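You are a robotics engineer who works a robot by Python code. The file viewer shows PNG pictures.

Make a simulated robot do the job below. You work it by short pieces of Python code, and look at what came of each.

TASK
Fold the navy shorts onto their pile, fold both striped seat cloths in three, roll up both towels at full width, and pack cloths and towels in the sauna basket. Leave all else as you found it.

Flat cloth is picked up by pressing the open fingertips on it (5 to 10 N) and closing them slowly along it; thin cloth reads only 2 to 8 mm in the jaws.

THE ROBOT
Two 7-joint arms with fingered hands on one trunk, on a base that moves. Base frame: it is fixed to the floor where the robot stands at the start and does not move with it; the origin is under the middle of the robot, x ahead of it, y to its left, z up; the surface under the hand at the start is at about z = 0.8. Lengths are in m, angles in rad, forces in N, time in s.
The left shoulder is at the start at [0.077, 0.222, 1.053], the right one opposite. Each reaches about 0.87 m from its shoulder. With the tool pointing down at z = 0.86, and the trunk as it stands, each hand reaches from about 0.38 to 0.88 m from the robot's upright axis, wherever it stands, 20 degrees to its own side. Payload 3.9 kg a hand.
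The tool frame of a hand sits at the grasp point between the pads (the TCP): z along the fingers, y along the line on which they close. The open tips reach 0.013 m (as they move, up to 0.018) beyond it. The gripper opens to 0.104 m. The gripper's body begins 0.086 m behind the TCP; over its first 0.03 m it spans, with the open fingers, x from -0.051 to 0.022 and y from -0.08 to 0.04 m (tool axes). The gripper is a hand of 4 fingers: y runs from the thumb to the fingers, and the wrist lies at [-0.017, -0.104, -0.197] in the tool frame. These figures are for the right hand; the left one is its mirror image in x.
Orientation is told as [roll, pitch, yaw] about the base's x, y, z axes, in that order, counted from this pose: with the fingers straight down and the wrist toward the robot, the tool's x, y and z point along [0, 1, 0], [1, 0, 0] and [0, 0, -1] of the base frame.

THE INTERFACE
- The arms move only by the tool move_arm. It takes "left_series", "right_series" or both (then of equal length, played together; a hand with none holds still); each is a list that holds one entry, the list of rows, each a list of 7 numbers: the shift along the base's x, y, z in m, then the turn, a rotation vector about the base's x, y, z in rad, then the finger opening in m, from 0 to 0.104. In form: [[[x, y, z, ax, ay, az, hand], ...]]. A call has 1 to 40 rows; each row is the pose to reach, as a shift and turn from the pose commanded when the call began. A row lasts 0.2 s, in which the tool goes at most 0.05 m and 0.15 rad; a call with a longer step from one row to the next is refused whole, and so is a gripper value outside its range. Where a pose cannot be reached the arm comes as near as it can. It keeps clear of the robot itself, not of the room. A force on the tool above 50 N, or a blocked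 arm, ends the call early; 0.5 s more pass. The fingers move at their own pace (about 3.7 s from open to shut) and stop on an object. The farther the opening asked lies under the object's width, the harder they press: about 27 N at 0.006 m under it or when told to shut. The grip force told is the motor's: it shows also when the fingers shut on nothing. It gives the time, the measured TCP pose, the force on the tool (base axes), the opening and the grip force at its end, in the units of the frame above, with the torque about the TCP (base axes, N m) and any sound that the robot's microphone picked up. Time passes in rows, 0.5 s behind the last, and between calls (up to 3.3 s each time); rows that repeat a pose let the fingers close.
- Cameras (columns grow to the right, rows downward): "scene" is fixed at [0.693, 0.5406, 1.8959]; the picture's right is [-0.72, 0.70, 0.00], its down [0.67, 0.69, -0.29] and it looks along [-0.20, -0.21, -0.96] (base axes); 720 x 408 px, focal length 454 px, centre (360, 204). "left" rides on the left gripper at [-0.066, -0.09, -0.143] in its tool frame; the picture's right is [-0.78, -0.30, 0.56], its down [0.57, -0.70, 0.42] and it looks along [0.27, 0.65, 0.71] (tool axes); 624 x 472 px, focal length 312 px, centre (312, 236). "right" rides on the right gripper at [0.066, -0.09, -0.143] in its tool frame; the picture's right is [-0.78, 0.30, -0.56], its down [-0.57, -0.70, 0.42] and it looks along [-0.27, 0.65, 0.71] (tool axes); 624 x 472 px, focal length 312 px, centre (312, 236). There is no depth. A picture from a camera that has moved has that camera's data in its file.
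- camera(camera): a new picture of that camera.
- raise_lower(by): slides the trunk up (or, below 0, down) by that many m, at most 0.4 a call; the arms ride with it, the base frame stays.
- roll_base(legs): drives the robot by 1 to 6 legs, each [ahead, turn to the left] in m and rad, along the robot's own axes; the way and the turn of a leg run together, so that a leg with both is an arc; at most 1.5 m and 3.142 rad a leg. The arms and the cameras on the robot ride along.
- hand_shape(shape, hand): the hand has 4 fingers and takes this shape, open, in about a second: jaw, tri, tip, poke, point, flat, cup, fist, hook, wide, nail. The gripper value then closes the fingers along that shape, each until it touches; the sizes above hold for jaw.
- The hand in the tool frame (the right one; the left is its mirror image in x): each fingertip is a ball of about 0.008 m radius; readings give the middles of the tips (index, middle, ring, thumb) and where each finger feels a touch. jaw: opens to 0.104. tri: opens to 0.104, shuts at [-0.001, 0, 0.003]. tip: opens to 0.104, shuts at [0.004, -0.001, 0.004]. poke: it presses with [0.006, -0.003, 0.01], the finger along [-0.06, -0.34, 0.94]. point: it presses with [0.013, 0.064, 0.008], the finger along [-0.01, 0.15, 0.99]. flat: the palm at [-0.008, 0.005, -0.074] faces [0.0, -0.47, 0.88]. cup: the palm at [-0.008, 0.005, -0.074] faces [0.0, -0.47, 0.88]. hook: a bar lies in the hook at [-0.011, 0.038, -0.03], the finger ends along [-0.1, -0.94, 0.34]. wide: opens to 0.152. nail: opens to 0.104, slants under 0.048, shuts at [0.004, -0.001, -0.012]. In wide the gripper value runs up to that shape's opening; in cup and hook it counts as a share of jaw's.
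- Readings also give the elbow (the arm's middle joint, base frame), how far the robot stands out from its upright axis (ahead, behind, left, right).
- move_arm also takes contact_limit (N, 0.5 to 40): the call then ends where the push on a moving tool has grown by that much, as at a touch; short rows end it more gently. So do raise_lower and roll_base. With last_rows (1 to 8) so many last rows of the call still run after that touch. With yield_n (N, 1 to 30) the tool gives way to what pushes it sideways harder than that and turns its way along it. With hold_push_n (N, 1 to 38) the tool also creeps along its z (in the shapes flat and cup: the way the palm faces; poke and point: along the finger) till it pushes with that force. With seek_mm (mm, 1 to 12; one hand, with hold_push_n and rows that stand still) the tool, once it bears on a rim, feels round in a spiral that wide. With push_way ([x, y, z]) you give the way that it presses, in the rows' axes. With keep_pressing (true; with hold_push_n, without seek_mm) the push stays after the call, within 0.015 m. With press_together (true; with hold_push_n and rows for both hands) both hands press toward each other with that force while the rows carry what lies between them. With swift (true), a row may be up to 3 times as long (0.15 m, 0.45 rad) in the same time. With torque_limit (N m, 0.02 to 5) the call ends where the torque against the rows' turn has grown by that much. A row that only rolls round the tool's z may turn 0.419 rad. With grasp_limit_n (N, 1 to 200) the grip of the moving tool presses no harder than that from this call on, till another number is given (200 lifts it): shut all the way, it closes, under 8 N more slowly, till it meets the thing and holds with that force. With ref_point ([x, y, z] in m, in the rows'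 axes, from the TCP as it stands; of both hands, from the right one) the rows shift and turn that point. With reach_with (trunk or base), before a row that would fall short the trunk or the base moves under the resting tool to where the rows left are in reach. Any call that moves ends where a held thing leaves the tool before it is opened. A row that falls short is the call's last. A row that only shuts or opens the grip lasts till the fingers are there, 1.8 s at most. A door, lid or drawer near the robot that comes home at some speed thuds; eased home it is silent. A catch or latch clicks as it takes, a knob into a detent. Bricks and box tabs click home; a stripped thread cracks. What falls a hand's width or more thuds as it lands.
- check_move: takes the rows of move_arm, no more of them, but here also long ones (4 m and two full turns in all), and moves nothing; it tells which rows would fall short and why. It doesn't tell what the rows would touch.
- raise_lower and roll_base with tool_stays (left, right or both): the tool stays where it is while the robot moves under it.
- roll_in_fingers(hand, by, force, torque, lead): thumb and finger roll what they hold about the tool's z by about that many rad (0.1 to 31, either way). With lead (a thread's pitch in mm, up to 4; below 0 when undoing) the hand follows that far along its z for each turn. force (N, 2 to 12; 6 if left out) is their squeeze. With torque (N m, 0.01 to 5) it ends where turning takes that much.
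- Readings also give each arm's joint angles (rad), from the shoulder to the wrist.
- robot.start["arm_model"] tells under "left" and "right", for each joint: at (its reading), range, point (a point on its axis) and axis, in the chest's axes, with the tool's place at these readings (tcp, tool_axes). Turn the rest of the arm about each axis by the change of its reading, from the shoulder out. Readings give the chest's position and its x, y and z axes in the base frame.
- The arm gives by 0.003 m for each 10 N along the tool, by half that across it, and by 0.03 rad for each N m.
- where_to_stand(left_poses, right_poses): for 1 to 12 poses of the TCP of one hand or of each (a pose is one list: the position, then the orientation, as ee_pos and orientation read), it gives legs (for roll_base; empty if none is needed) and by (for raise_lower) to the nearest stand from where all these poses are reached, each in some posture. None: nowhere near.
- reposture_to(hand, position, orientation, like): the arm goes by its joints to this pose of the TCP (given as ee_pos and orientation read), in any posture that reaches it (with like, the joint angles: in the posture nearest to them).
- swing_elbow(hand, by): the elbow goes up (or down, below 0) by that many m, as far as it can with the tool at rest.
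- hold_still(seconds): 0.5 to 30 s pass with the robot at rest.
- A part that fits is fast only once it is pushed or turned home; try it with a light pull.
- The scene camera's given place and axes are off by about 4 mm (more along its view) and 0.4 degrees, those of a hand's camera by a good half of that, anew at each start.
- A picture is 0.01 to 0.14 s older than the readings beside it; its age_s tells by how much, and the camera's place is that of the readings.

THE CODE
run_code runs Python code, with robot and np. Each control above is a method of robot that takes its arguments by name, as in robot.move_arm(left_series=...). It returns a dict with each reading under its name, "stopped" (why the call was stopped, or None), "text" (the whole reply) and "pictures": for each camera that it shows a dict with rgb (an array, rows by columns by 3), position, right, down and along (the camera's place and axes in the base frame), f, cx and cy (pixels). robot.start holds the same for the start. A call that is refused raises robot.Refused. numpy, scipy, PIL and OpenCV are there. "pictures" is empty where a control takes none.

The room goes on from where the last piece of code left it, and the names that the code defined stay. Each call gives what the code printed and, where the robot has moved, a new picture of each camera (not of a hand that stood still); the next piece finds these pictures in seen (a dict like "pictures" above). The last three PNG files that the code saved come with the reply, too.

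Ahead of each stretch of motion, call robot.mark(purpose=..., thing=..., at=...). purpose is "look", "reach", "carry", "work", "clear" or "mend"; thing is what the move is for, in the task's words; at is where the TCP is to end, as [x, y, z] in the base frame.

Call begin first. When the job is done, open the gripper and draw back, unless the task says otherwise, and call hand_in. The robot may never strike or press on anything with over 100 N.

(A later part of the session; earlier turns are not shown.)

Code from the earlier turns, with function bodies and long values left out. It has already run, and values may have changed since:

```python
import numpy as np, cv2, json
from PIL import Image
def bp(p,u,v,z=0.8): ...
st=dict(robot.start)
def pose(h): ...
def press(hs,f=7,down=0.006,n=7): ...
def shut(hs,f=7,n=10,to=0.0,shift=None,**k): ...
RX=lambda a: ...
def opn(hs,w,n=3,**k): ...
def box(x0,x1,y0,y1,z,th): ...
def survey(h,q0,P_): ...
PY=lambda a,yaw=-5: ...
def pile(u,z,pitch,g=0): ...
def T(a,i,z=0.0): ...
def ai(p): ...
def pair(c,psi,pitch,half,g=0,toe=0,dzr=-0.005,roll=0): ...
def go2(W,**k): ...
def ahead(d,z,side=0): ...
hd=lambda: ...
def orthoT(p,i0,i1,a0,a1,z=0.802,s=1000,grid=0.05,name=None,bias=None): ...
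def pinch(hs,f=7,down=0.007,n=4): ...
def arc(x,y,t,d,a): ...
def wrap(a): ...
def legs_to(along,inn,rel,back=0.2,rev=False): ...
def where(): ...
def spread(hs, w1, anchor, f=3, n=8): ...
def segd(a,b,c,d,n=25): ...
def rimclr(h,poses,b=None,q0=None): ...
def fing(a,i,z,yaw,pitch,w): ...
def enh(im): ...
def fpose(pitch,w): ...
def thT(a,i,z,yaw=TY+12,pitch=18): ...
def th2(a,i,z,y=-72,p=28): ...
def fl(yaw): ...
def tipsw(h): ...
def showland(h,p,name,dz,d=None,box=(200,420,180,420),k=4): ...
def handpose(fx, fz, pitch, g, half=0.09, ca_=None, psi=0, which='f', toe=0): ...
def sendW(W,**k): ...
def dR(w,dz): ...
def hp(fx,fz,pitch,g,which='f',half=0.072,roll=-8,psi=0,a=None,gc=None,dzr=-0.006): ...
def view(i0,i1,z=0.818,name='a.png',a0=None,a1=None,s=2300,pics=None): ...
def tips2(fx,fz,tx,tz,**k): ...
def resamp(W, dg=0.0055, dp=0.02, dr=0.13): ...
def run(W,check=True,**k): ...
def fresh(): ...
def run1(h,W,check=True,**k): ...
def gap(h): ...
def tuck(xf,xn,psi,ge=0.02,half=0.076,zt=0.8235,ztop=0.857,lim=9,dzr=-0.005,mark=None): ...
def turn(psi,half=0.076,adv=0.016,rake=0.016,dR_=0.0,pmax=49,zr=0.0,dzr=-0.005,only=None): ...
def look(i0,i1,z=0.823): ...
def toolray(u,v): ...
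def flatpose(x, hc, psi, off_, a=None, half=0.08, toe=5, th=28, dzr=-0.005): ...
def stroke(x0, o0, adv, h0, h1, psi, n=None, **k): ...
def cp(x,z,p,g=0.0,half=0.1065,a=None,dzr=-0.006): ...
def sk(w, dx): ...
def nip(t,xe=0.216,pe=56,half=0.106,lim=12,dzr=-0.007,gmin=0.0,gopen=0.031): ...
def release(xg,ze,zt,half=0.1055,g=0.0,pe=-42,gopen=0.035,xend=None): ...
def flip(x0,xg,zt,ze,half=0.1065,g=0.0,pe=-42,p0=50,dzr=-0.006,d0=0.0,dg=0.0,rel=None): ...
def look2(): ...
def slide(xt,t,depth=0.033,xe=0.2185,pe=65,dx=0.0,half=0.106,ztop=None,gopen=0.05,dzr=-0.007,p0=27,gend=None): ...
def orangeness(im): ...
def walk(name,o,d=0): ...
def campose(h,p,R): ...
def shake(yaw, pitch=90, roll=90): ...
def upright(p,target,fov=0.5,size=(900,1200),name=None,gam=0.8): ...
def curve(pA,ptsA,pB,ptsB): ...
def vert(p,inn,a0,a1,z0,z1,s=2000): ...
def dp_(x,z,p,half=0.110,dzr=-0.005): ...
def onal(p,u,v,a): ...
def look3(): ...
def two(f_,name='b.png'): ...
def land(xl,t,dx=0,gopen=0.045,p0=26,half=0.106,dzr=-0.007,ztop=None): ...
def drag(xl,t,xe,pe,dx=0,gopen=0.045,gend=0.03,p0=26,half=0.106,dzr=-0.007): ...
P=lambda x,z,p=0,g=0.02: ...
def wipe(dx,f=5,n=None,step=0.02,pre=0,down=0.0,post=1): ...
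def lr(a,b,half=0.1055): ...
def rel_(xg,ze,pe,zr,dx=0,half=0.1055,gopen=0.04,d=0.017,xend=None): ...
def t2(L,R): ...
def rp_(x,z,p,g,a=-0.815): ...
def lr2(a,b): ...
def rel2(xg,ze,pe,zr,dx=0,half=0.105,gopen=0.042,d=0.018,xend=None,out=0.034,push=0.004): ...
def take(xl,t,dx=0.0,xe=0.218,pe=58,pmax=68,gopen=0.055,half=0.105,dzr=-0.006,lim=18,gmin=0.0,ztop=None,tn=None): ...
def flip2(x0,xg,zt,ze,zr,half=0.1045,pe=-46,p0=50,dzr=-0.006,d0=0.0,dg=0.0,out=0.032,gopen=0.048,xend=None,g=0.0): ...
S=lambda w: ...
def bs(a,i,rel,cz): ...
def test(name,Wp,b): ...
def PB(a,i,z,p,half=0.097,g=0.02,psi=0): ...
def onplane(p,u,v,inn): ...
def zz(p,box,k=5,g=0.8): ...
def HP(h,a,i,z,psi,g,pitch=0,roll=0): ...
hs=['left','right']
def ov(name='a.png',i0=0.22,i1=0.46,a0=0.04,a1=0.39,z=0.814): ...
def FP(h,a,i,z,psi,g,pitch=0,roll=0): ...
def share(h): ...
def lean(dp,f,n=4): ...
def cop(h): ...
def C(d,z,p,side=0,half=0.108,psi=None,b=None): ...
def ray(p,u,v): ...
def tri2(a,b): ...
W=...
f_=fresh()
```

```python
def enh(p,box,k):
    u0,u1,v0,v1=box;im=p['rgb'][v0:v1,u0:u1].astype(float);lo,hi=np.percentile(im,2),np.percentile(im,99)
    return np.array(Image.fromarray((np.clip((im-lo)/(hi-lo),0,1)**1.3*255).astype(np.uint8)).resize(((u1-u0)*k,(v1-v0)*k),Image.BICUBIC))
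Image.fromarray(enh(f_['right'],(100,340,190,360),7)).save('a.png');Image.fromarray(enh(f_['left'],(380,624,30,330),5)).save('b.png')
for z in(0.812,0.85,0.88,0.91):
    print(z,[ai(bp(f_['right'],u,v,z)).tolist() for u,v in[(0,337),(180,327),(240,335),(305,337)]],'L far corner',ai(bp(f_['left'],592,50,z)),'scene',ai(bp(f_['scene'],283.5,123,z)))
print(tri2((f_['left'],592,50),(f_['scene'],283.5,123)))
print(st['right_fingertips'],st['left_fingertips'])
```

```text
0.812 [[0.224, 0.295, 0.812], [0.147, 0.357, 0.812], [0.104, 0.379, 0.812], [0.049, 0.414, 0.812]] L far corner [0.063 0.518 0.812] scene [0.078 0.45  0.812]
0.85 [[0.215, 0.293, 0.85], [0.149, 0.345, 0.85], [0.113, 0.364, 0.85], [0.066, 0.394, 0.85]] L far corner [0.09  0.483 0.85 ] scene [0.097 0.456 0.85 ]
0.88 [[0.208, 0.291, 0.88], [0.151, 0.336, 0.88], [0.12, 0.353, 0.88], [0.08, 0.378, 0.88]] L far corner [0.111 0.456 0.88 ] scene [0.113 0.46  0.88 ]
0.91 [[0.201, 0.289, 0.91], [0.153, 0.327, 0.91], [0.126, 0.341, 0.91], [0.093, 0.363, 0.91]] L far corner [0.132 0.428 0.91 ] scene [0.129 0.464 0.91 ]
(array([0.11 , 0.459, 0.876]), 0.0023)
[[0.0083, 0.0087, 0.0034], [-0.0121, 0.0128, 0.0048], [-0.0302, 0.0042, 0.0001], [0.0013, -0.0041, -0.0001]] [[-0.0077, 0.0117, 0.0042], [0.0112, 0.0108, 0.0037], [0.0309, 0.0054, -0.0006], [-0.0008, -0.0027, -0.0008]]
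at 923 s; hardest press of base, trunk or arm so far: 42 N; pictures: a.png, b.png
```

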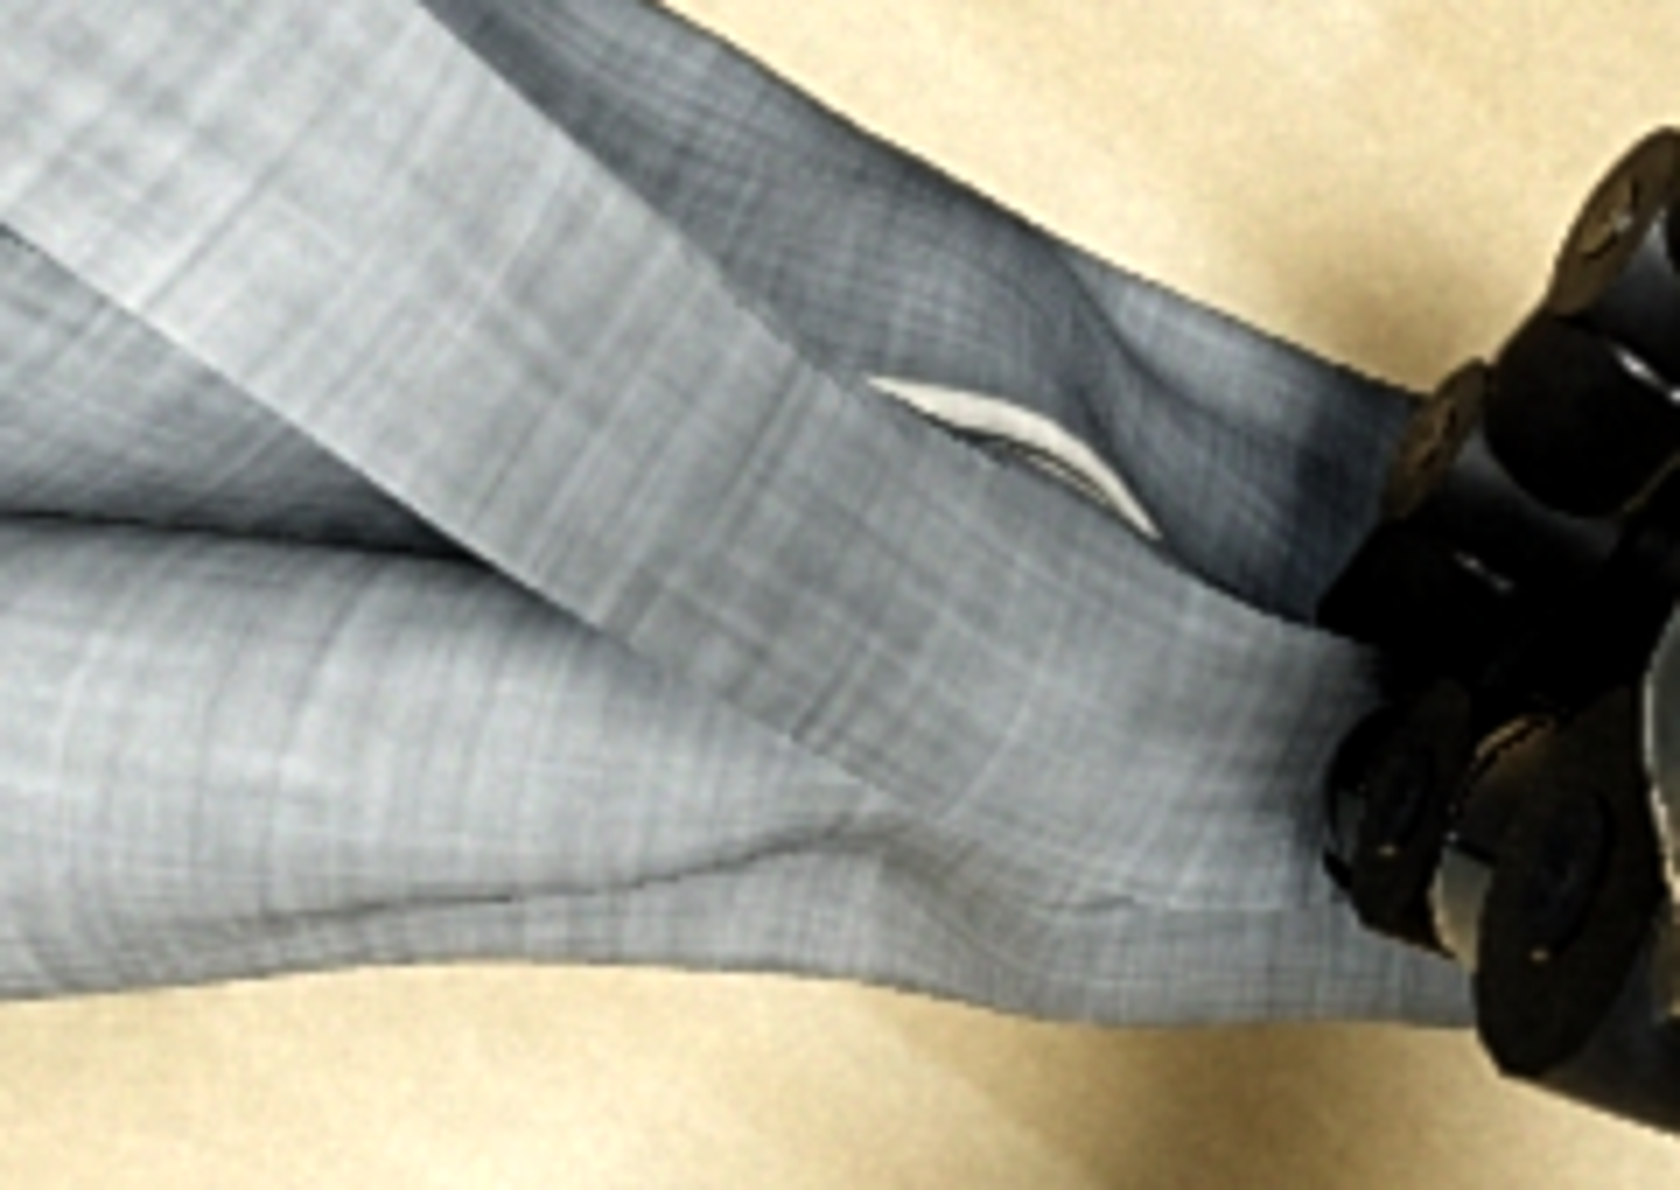

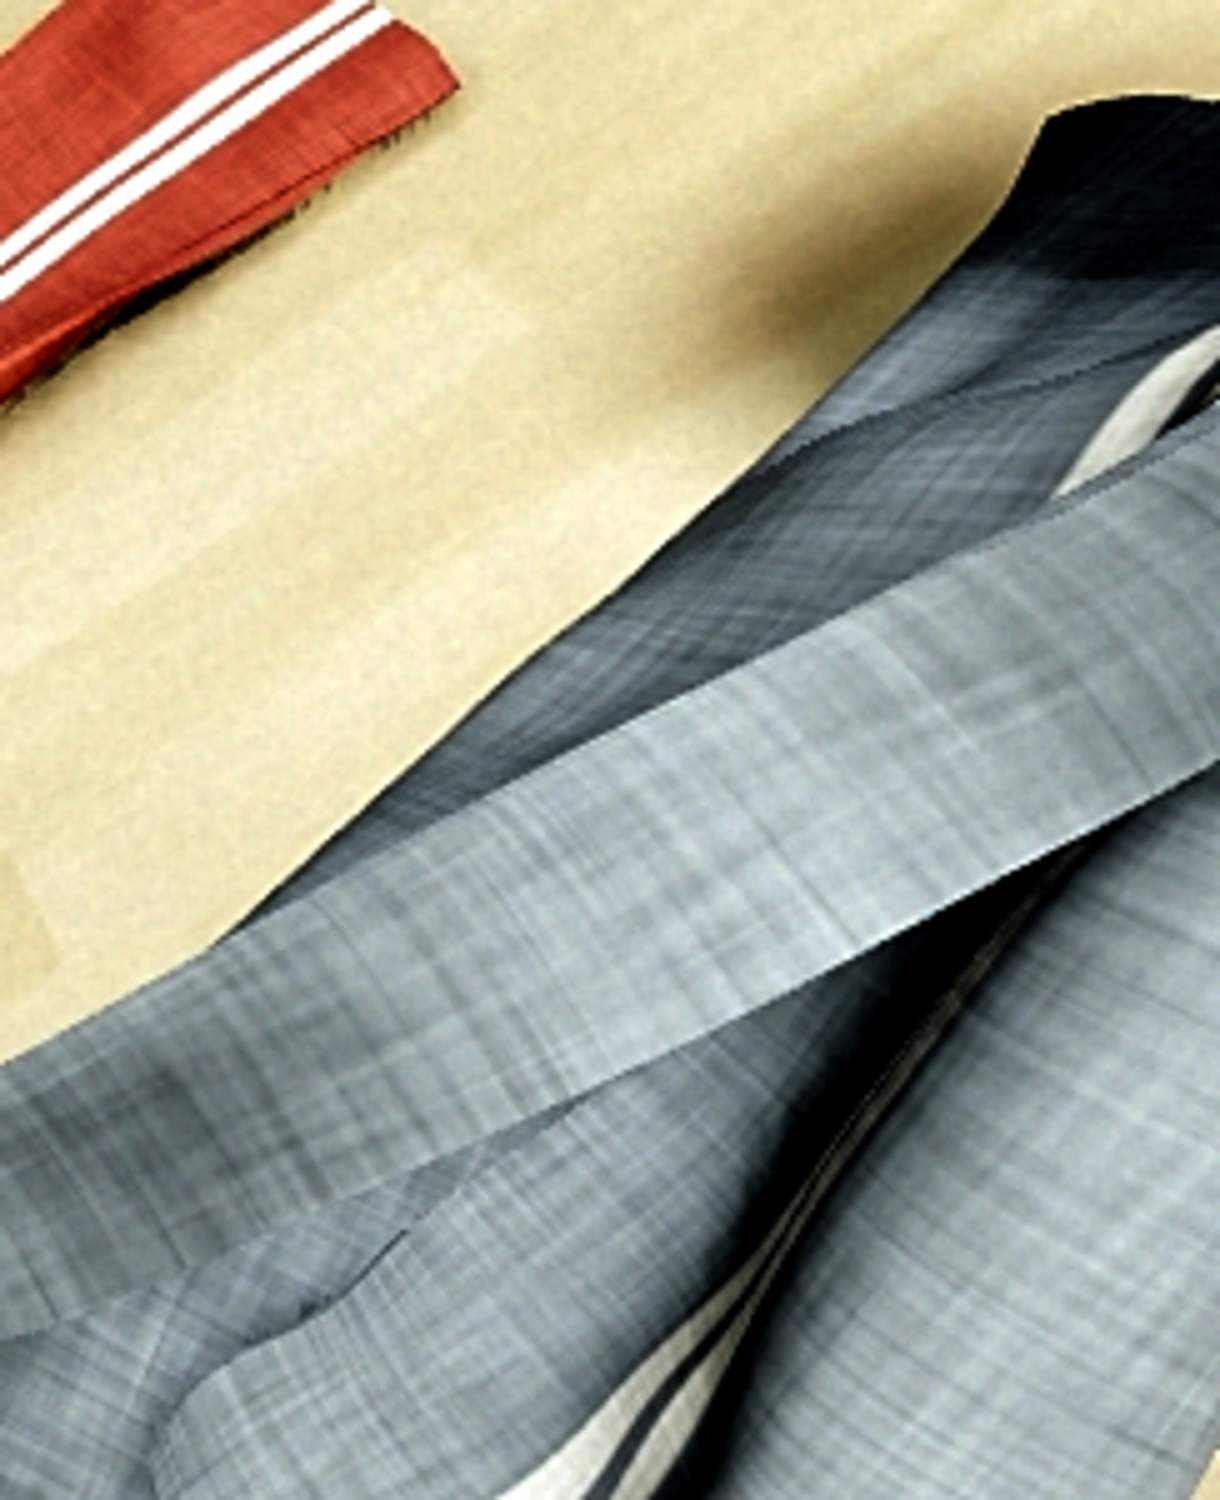

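```python
W=[(HP('left',0.326,0.335,0.905,7,0.0),HP('right',0.110,0.355,0.885,6,0.0)),(HP('left',0.322,0.305,0.875,7,0.0),HP('right',0.108,0.328,0.848,6,0.0)),(HP('left',0.320,0.295,0.865,7,0.0),HP('right',0.107,0.316,0.832,6,0.0))]
robot.mark(purpose='mend',thing='grey seat cloth',at=[float(v) for v in W[-1][1][0]])
r=run(W,dp=0.018,show=False)
opn(['right'],0.024);print([round(gap(h),4) for h in hs])
W=[HP('right',0.106,0.309,0.838,7,0.03),HP('right',0.104,0.305,0.856,20,0.03),HP('right',0.098,0.305,0.862,70,0.026)]
r=run1('right',[(None,w) for w in W],dp=0.008,dg=0.004,dr=0.14)
print([round(gap(h),4) for h in hs]);where()
f_=fresh();two(f_,'b.png');ov(i0=0.22,i1=0.48,a0=0.0,a1=0.35,z=0.812)
Image.fromarray(zz(f_['scene'],(260,460,40,220),6,1.0)).save('c.png')
```

```text
[-0.0031, 0.0241]
t 928.9 stopped: None base [-0.0591, 0.3288, -0.089] chest z 1.1928
  left [0.3412, 0.2704, 0.8646] [ 0.  0. -2.] F [-0.2, -0.5, 0.1] w 0.0065 g 27.0
  right [0.3162, 0.0496, 0.8559] [-0.  0. 61.] F [-0.1, 0.9, 0.1] w 0.0273 g 0.2
[-0.0031, 0.0258]
base [ 0.316 -0.11 ] rel 3.9 chest 1.1928 elbows [0.666 0.143 1.008] [-0.177  0.054  1.258]
at 929 s; hardest press of base, trunk or arm so far: 42 N; pictures: scene, right, left, b.png, a.png, c.png
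```

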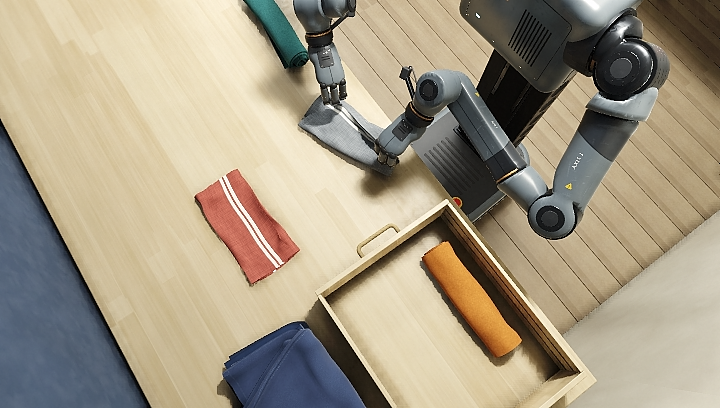

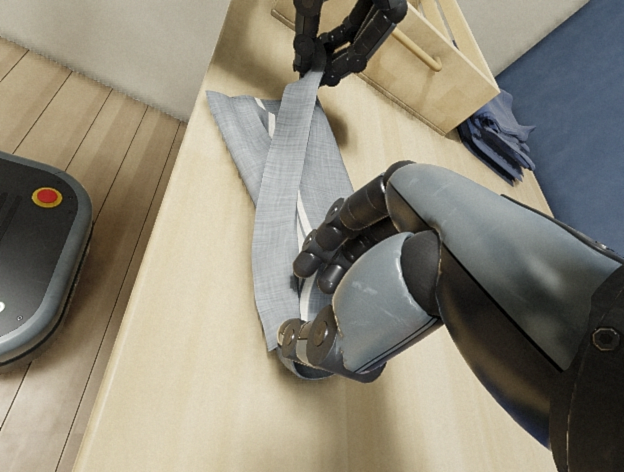

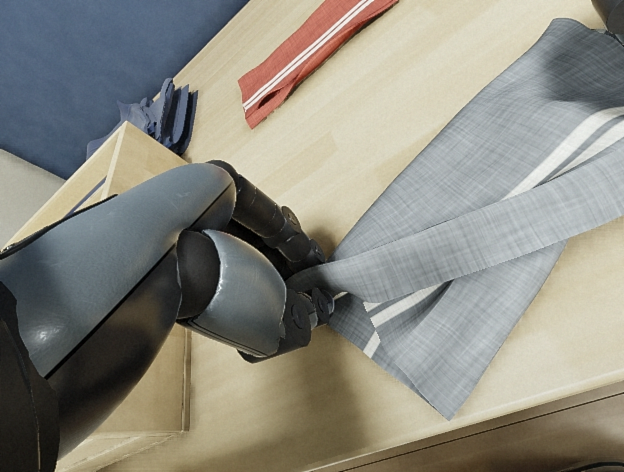

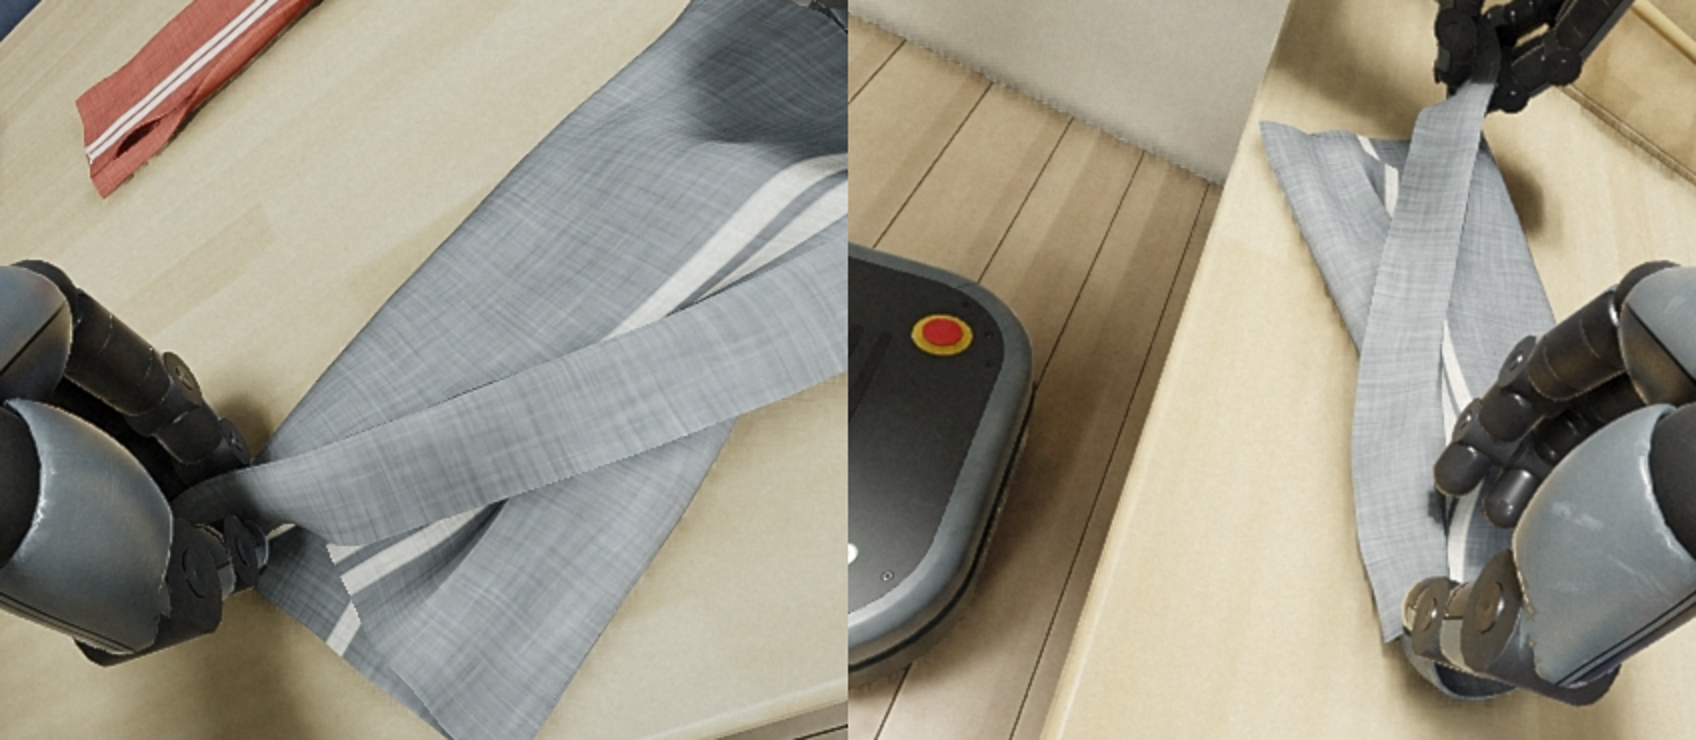

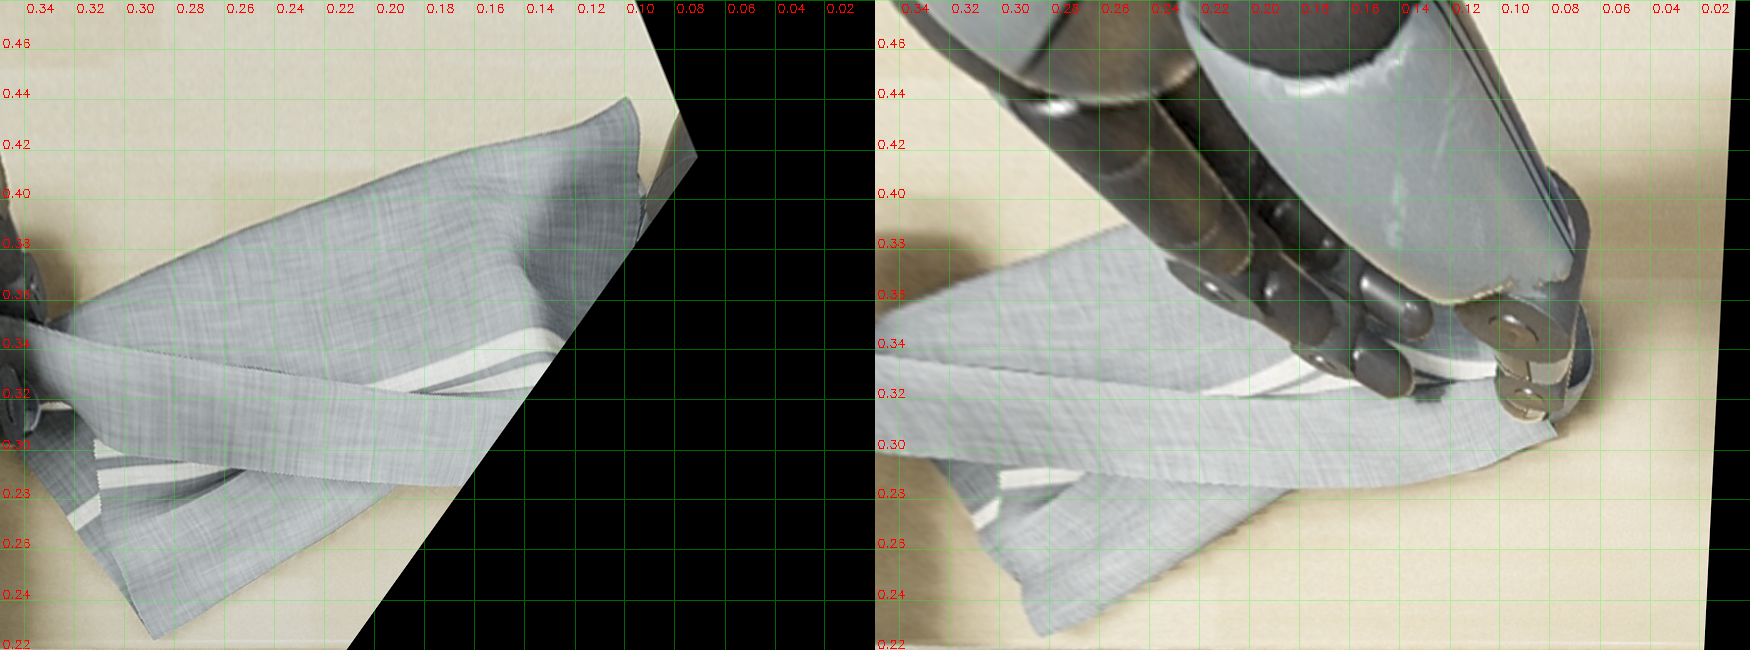

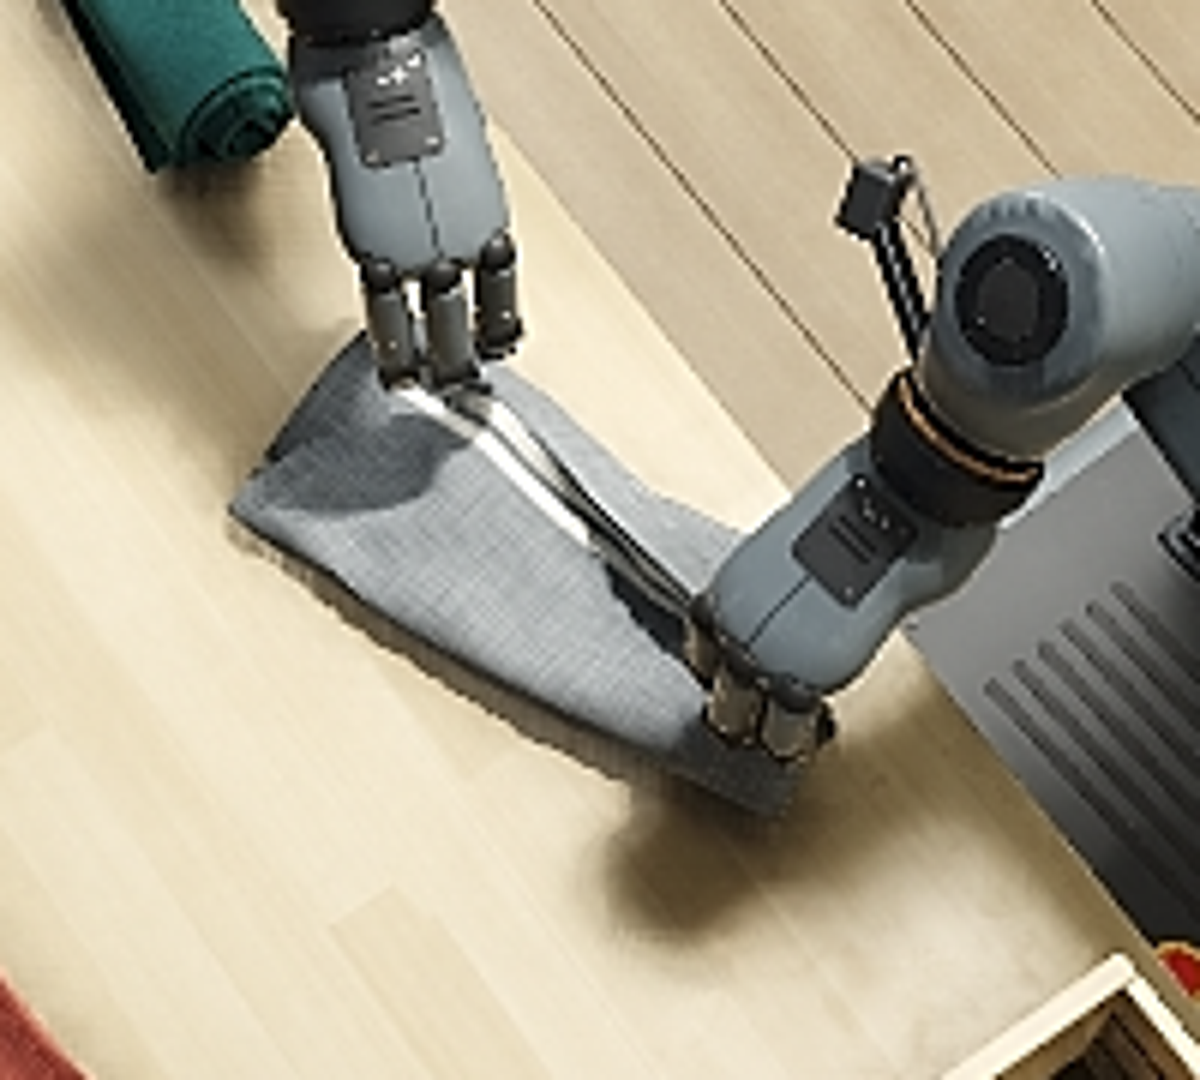

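```python
Image.fromarray(zz(f_['right'],(230,370,230,400),8,0.6)).save('a.png')
Image.fromarray(zz(f_['left'],(500,624,0,170),7,0.6)).save('b.png')
```

```text
at 929 s; hardest press of base, trunk or arm so far: 42 N; pictures: a.png, b.png
```

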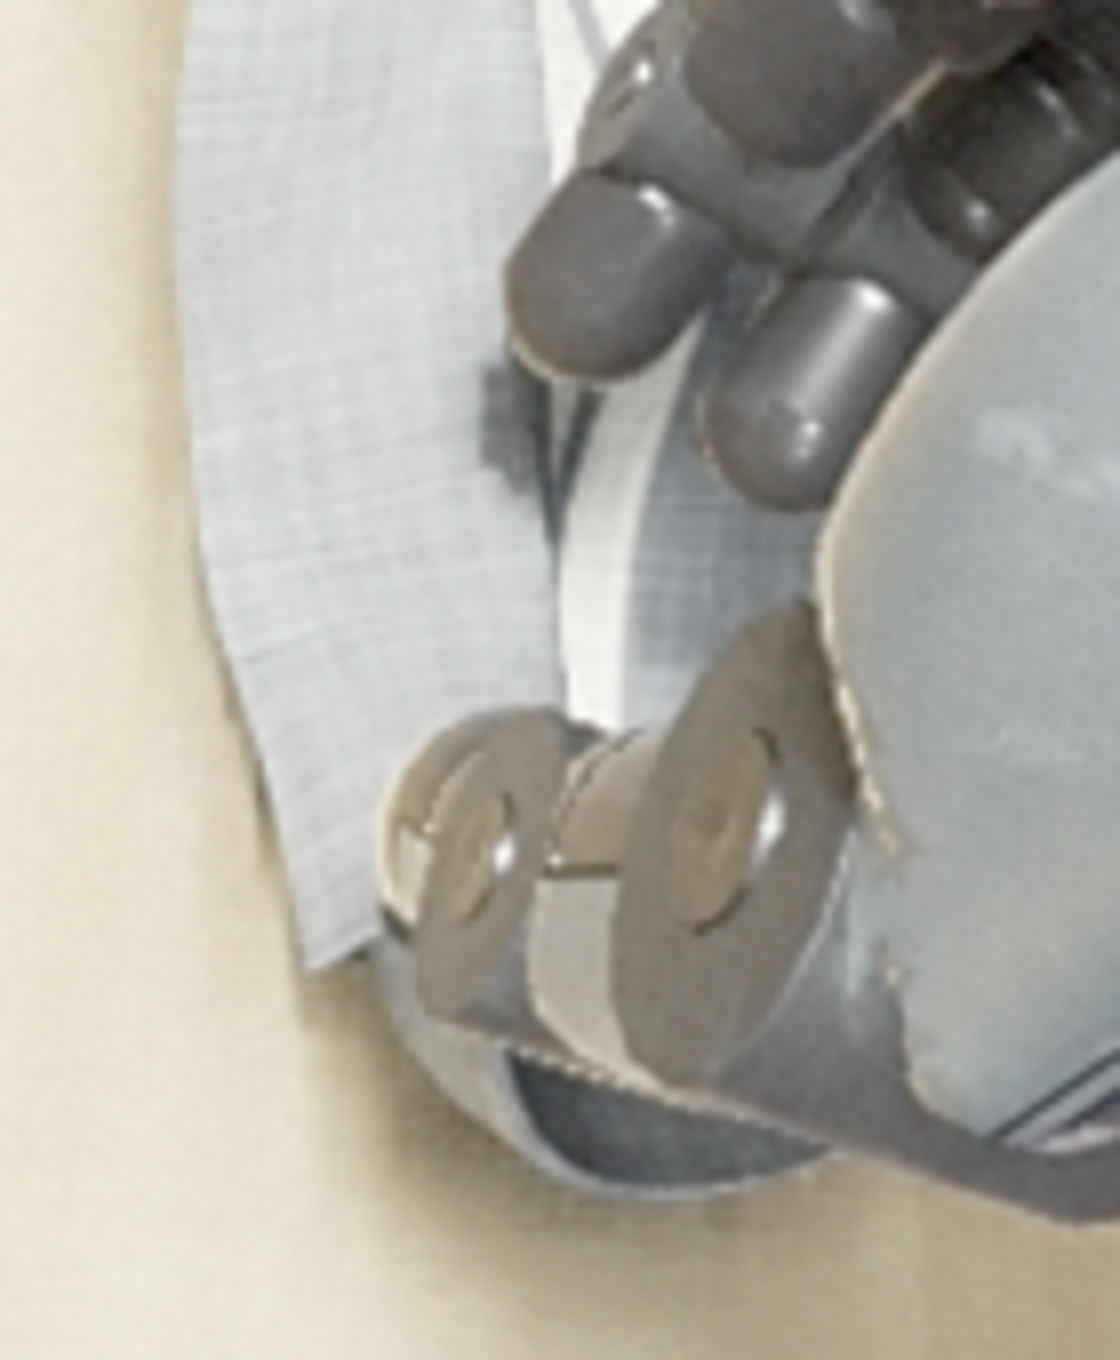

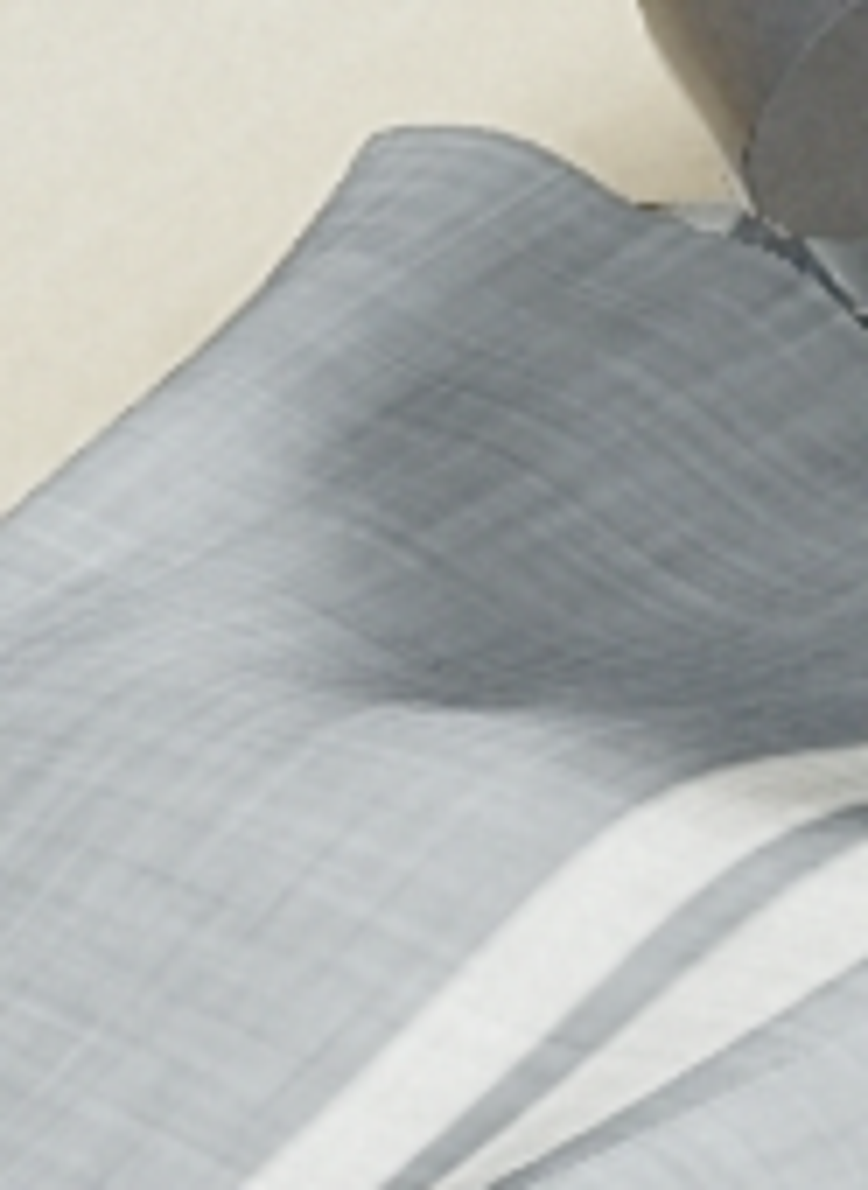

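```python
W=[(HP('left',0.305,0.325,0.92,6,0.0),HP('right',0.085,0.305,0.88,40,0.034,roll=8)),(HP('left',0.262,0.365,0.995,4,0.0),HP('right',0.065,0.305,0.89,12,0.042,pitch=10,roll=22))]
robot.mark(purpose='mend',thing='grey seat cloth',at=[float(v) for v in W[-1][1][0]])
for i,h in enumerate(hs):print(h,ai(campose(h,*W[-1][i][:2])['position']))
r=run(W,dp=0.02,dr=0.12);where()
f_=fresh();two(f_,'b.png')
Image.fromarray(zz(f_['scene'],(260,460,20,200),6,1.0)).save('c.png')
```

```text
left [0.19  0.28  1.138]
right [0.048 0.19  1.023]
CHECK 10 right hand would fall short: row 8, 9, 10 (row 8: joint 3 at its end (1 is at the shoulder); short by 0.003 m and 0.087 rad; another posture of the arm reaches the last pose; with reach_with the robot looks for a place from which the rows are in reach)
base [ 0.316 -0.11 ] rel 3.9 chest 1.1928 elbows [0.666 0.143 1.008] [-0.177  0.054  1.258]
at 929 s; hardest press of base, trunk or arm so far: 42 N; pictures: scene, b.png, c.png
```

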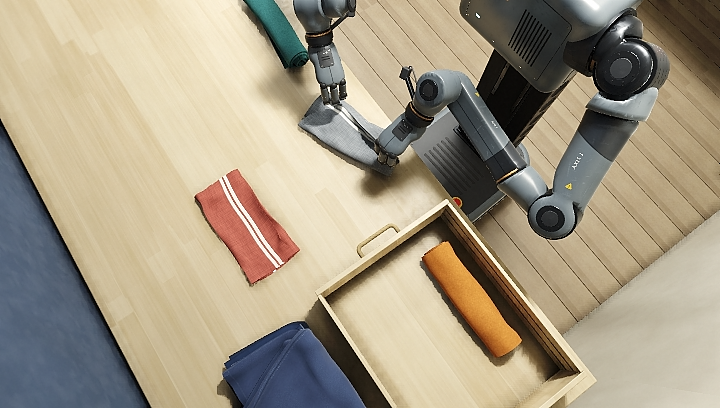

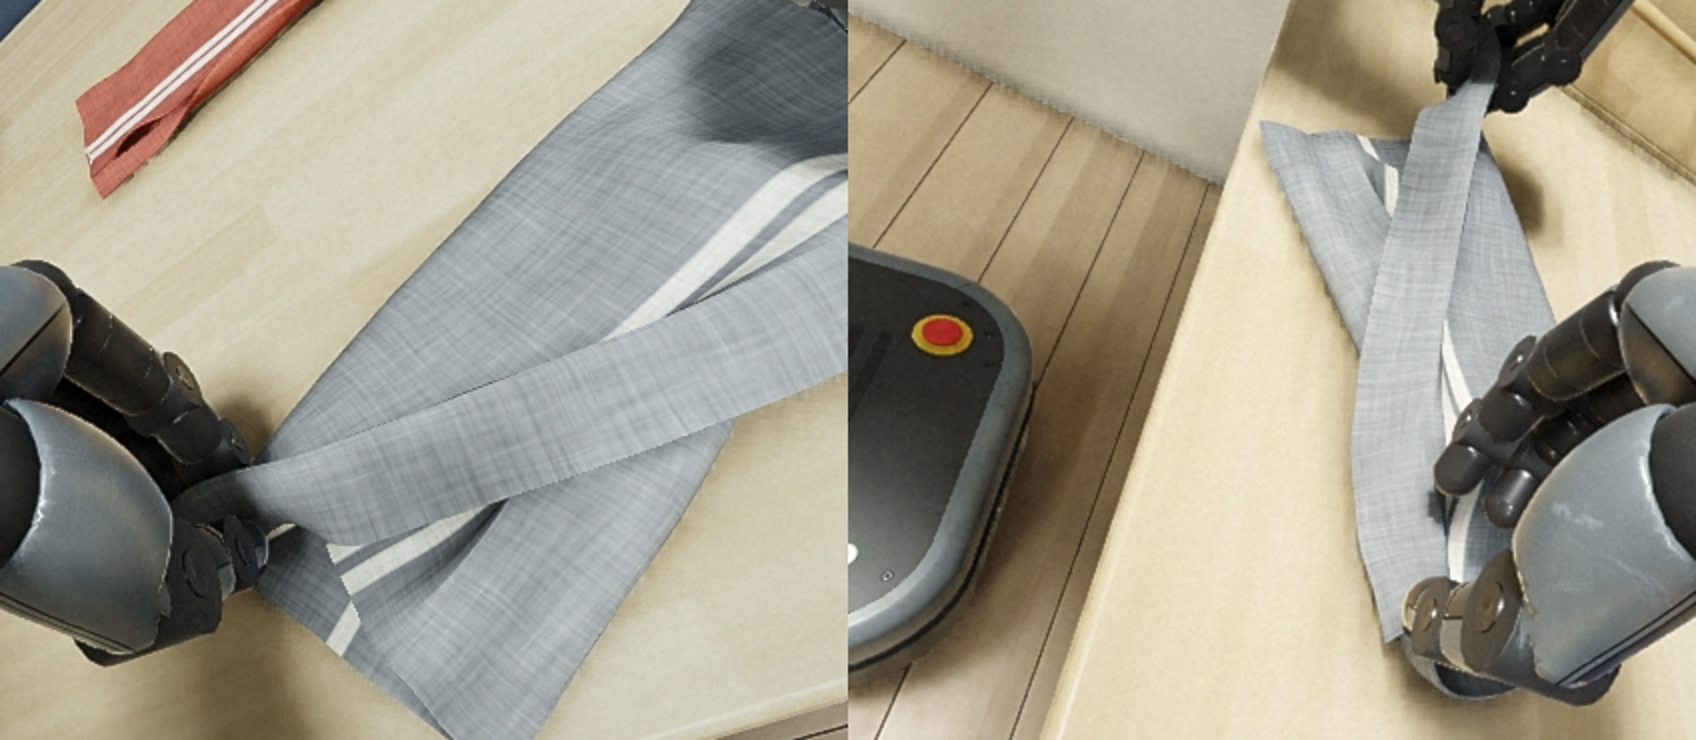

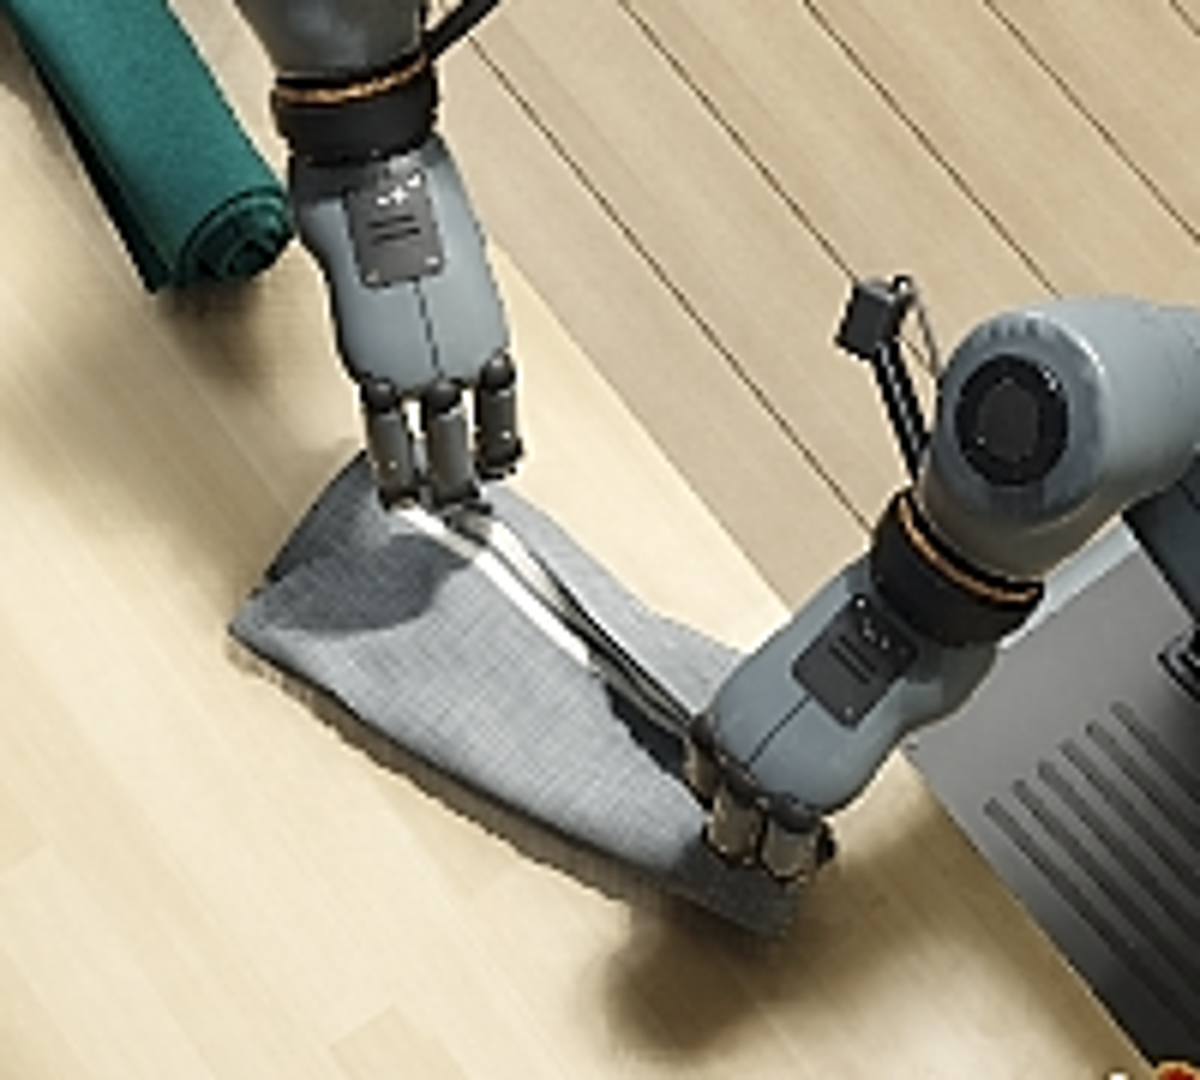

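```python
W=[(HP('left',0.308,0.34,0.92,6,0.0),HP('right',0.085,0.325,0.885,50,0.034,roll=6)),(HP('left',0.275,0.43,0.99,4,0.0),HP('right',0.065,0.365,0.895,22,0.042,pitch=4,roll=16))]
r=run(W,dp=0.02,dr=0.12);where()
f_=fresh();two(f_,'b.png')
Image.fromarray(zz(f_['scene'],(240,440,20,200),6,1.0)).save('c.png')
```

```text
t 931.4 stopped: None base [-0.059, 0.3288, -0.089] chest z 1.1929
  left [0.4676, 0.2046, 0.9896] [-0.  0. -5.] F [-0.2, -0.5, 0.3] w 0.0065 g 26.9
  right [0.3705, 0.0073, 0.8893] [16. -4. 13.] F [0.5, 0.2, -0.3] w 0.0399 g 0.1
base [ 0.316 -0.11 ] rel 3.9 chest 1.1929 elbows [0.6   0.219 1.075] [-0.179  0.029  1.27 ]
at 932 s; hardest press of base, trunk or arm so far: 42 N; pictures: scene, right, left, b.png, c.png
```

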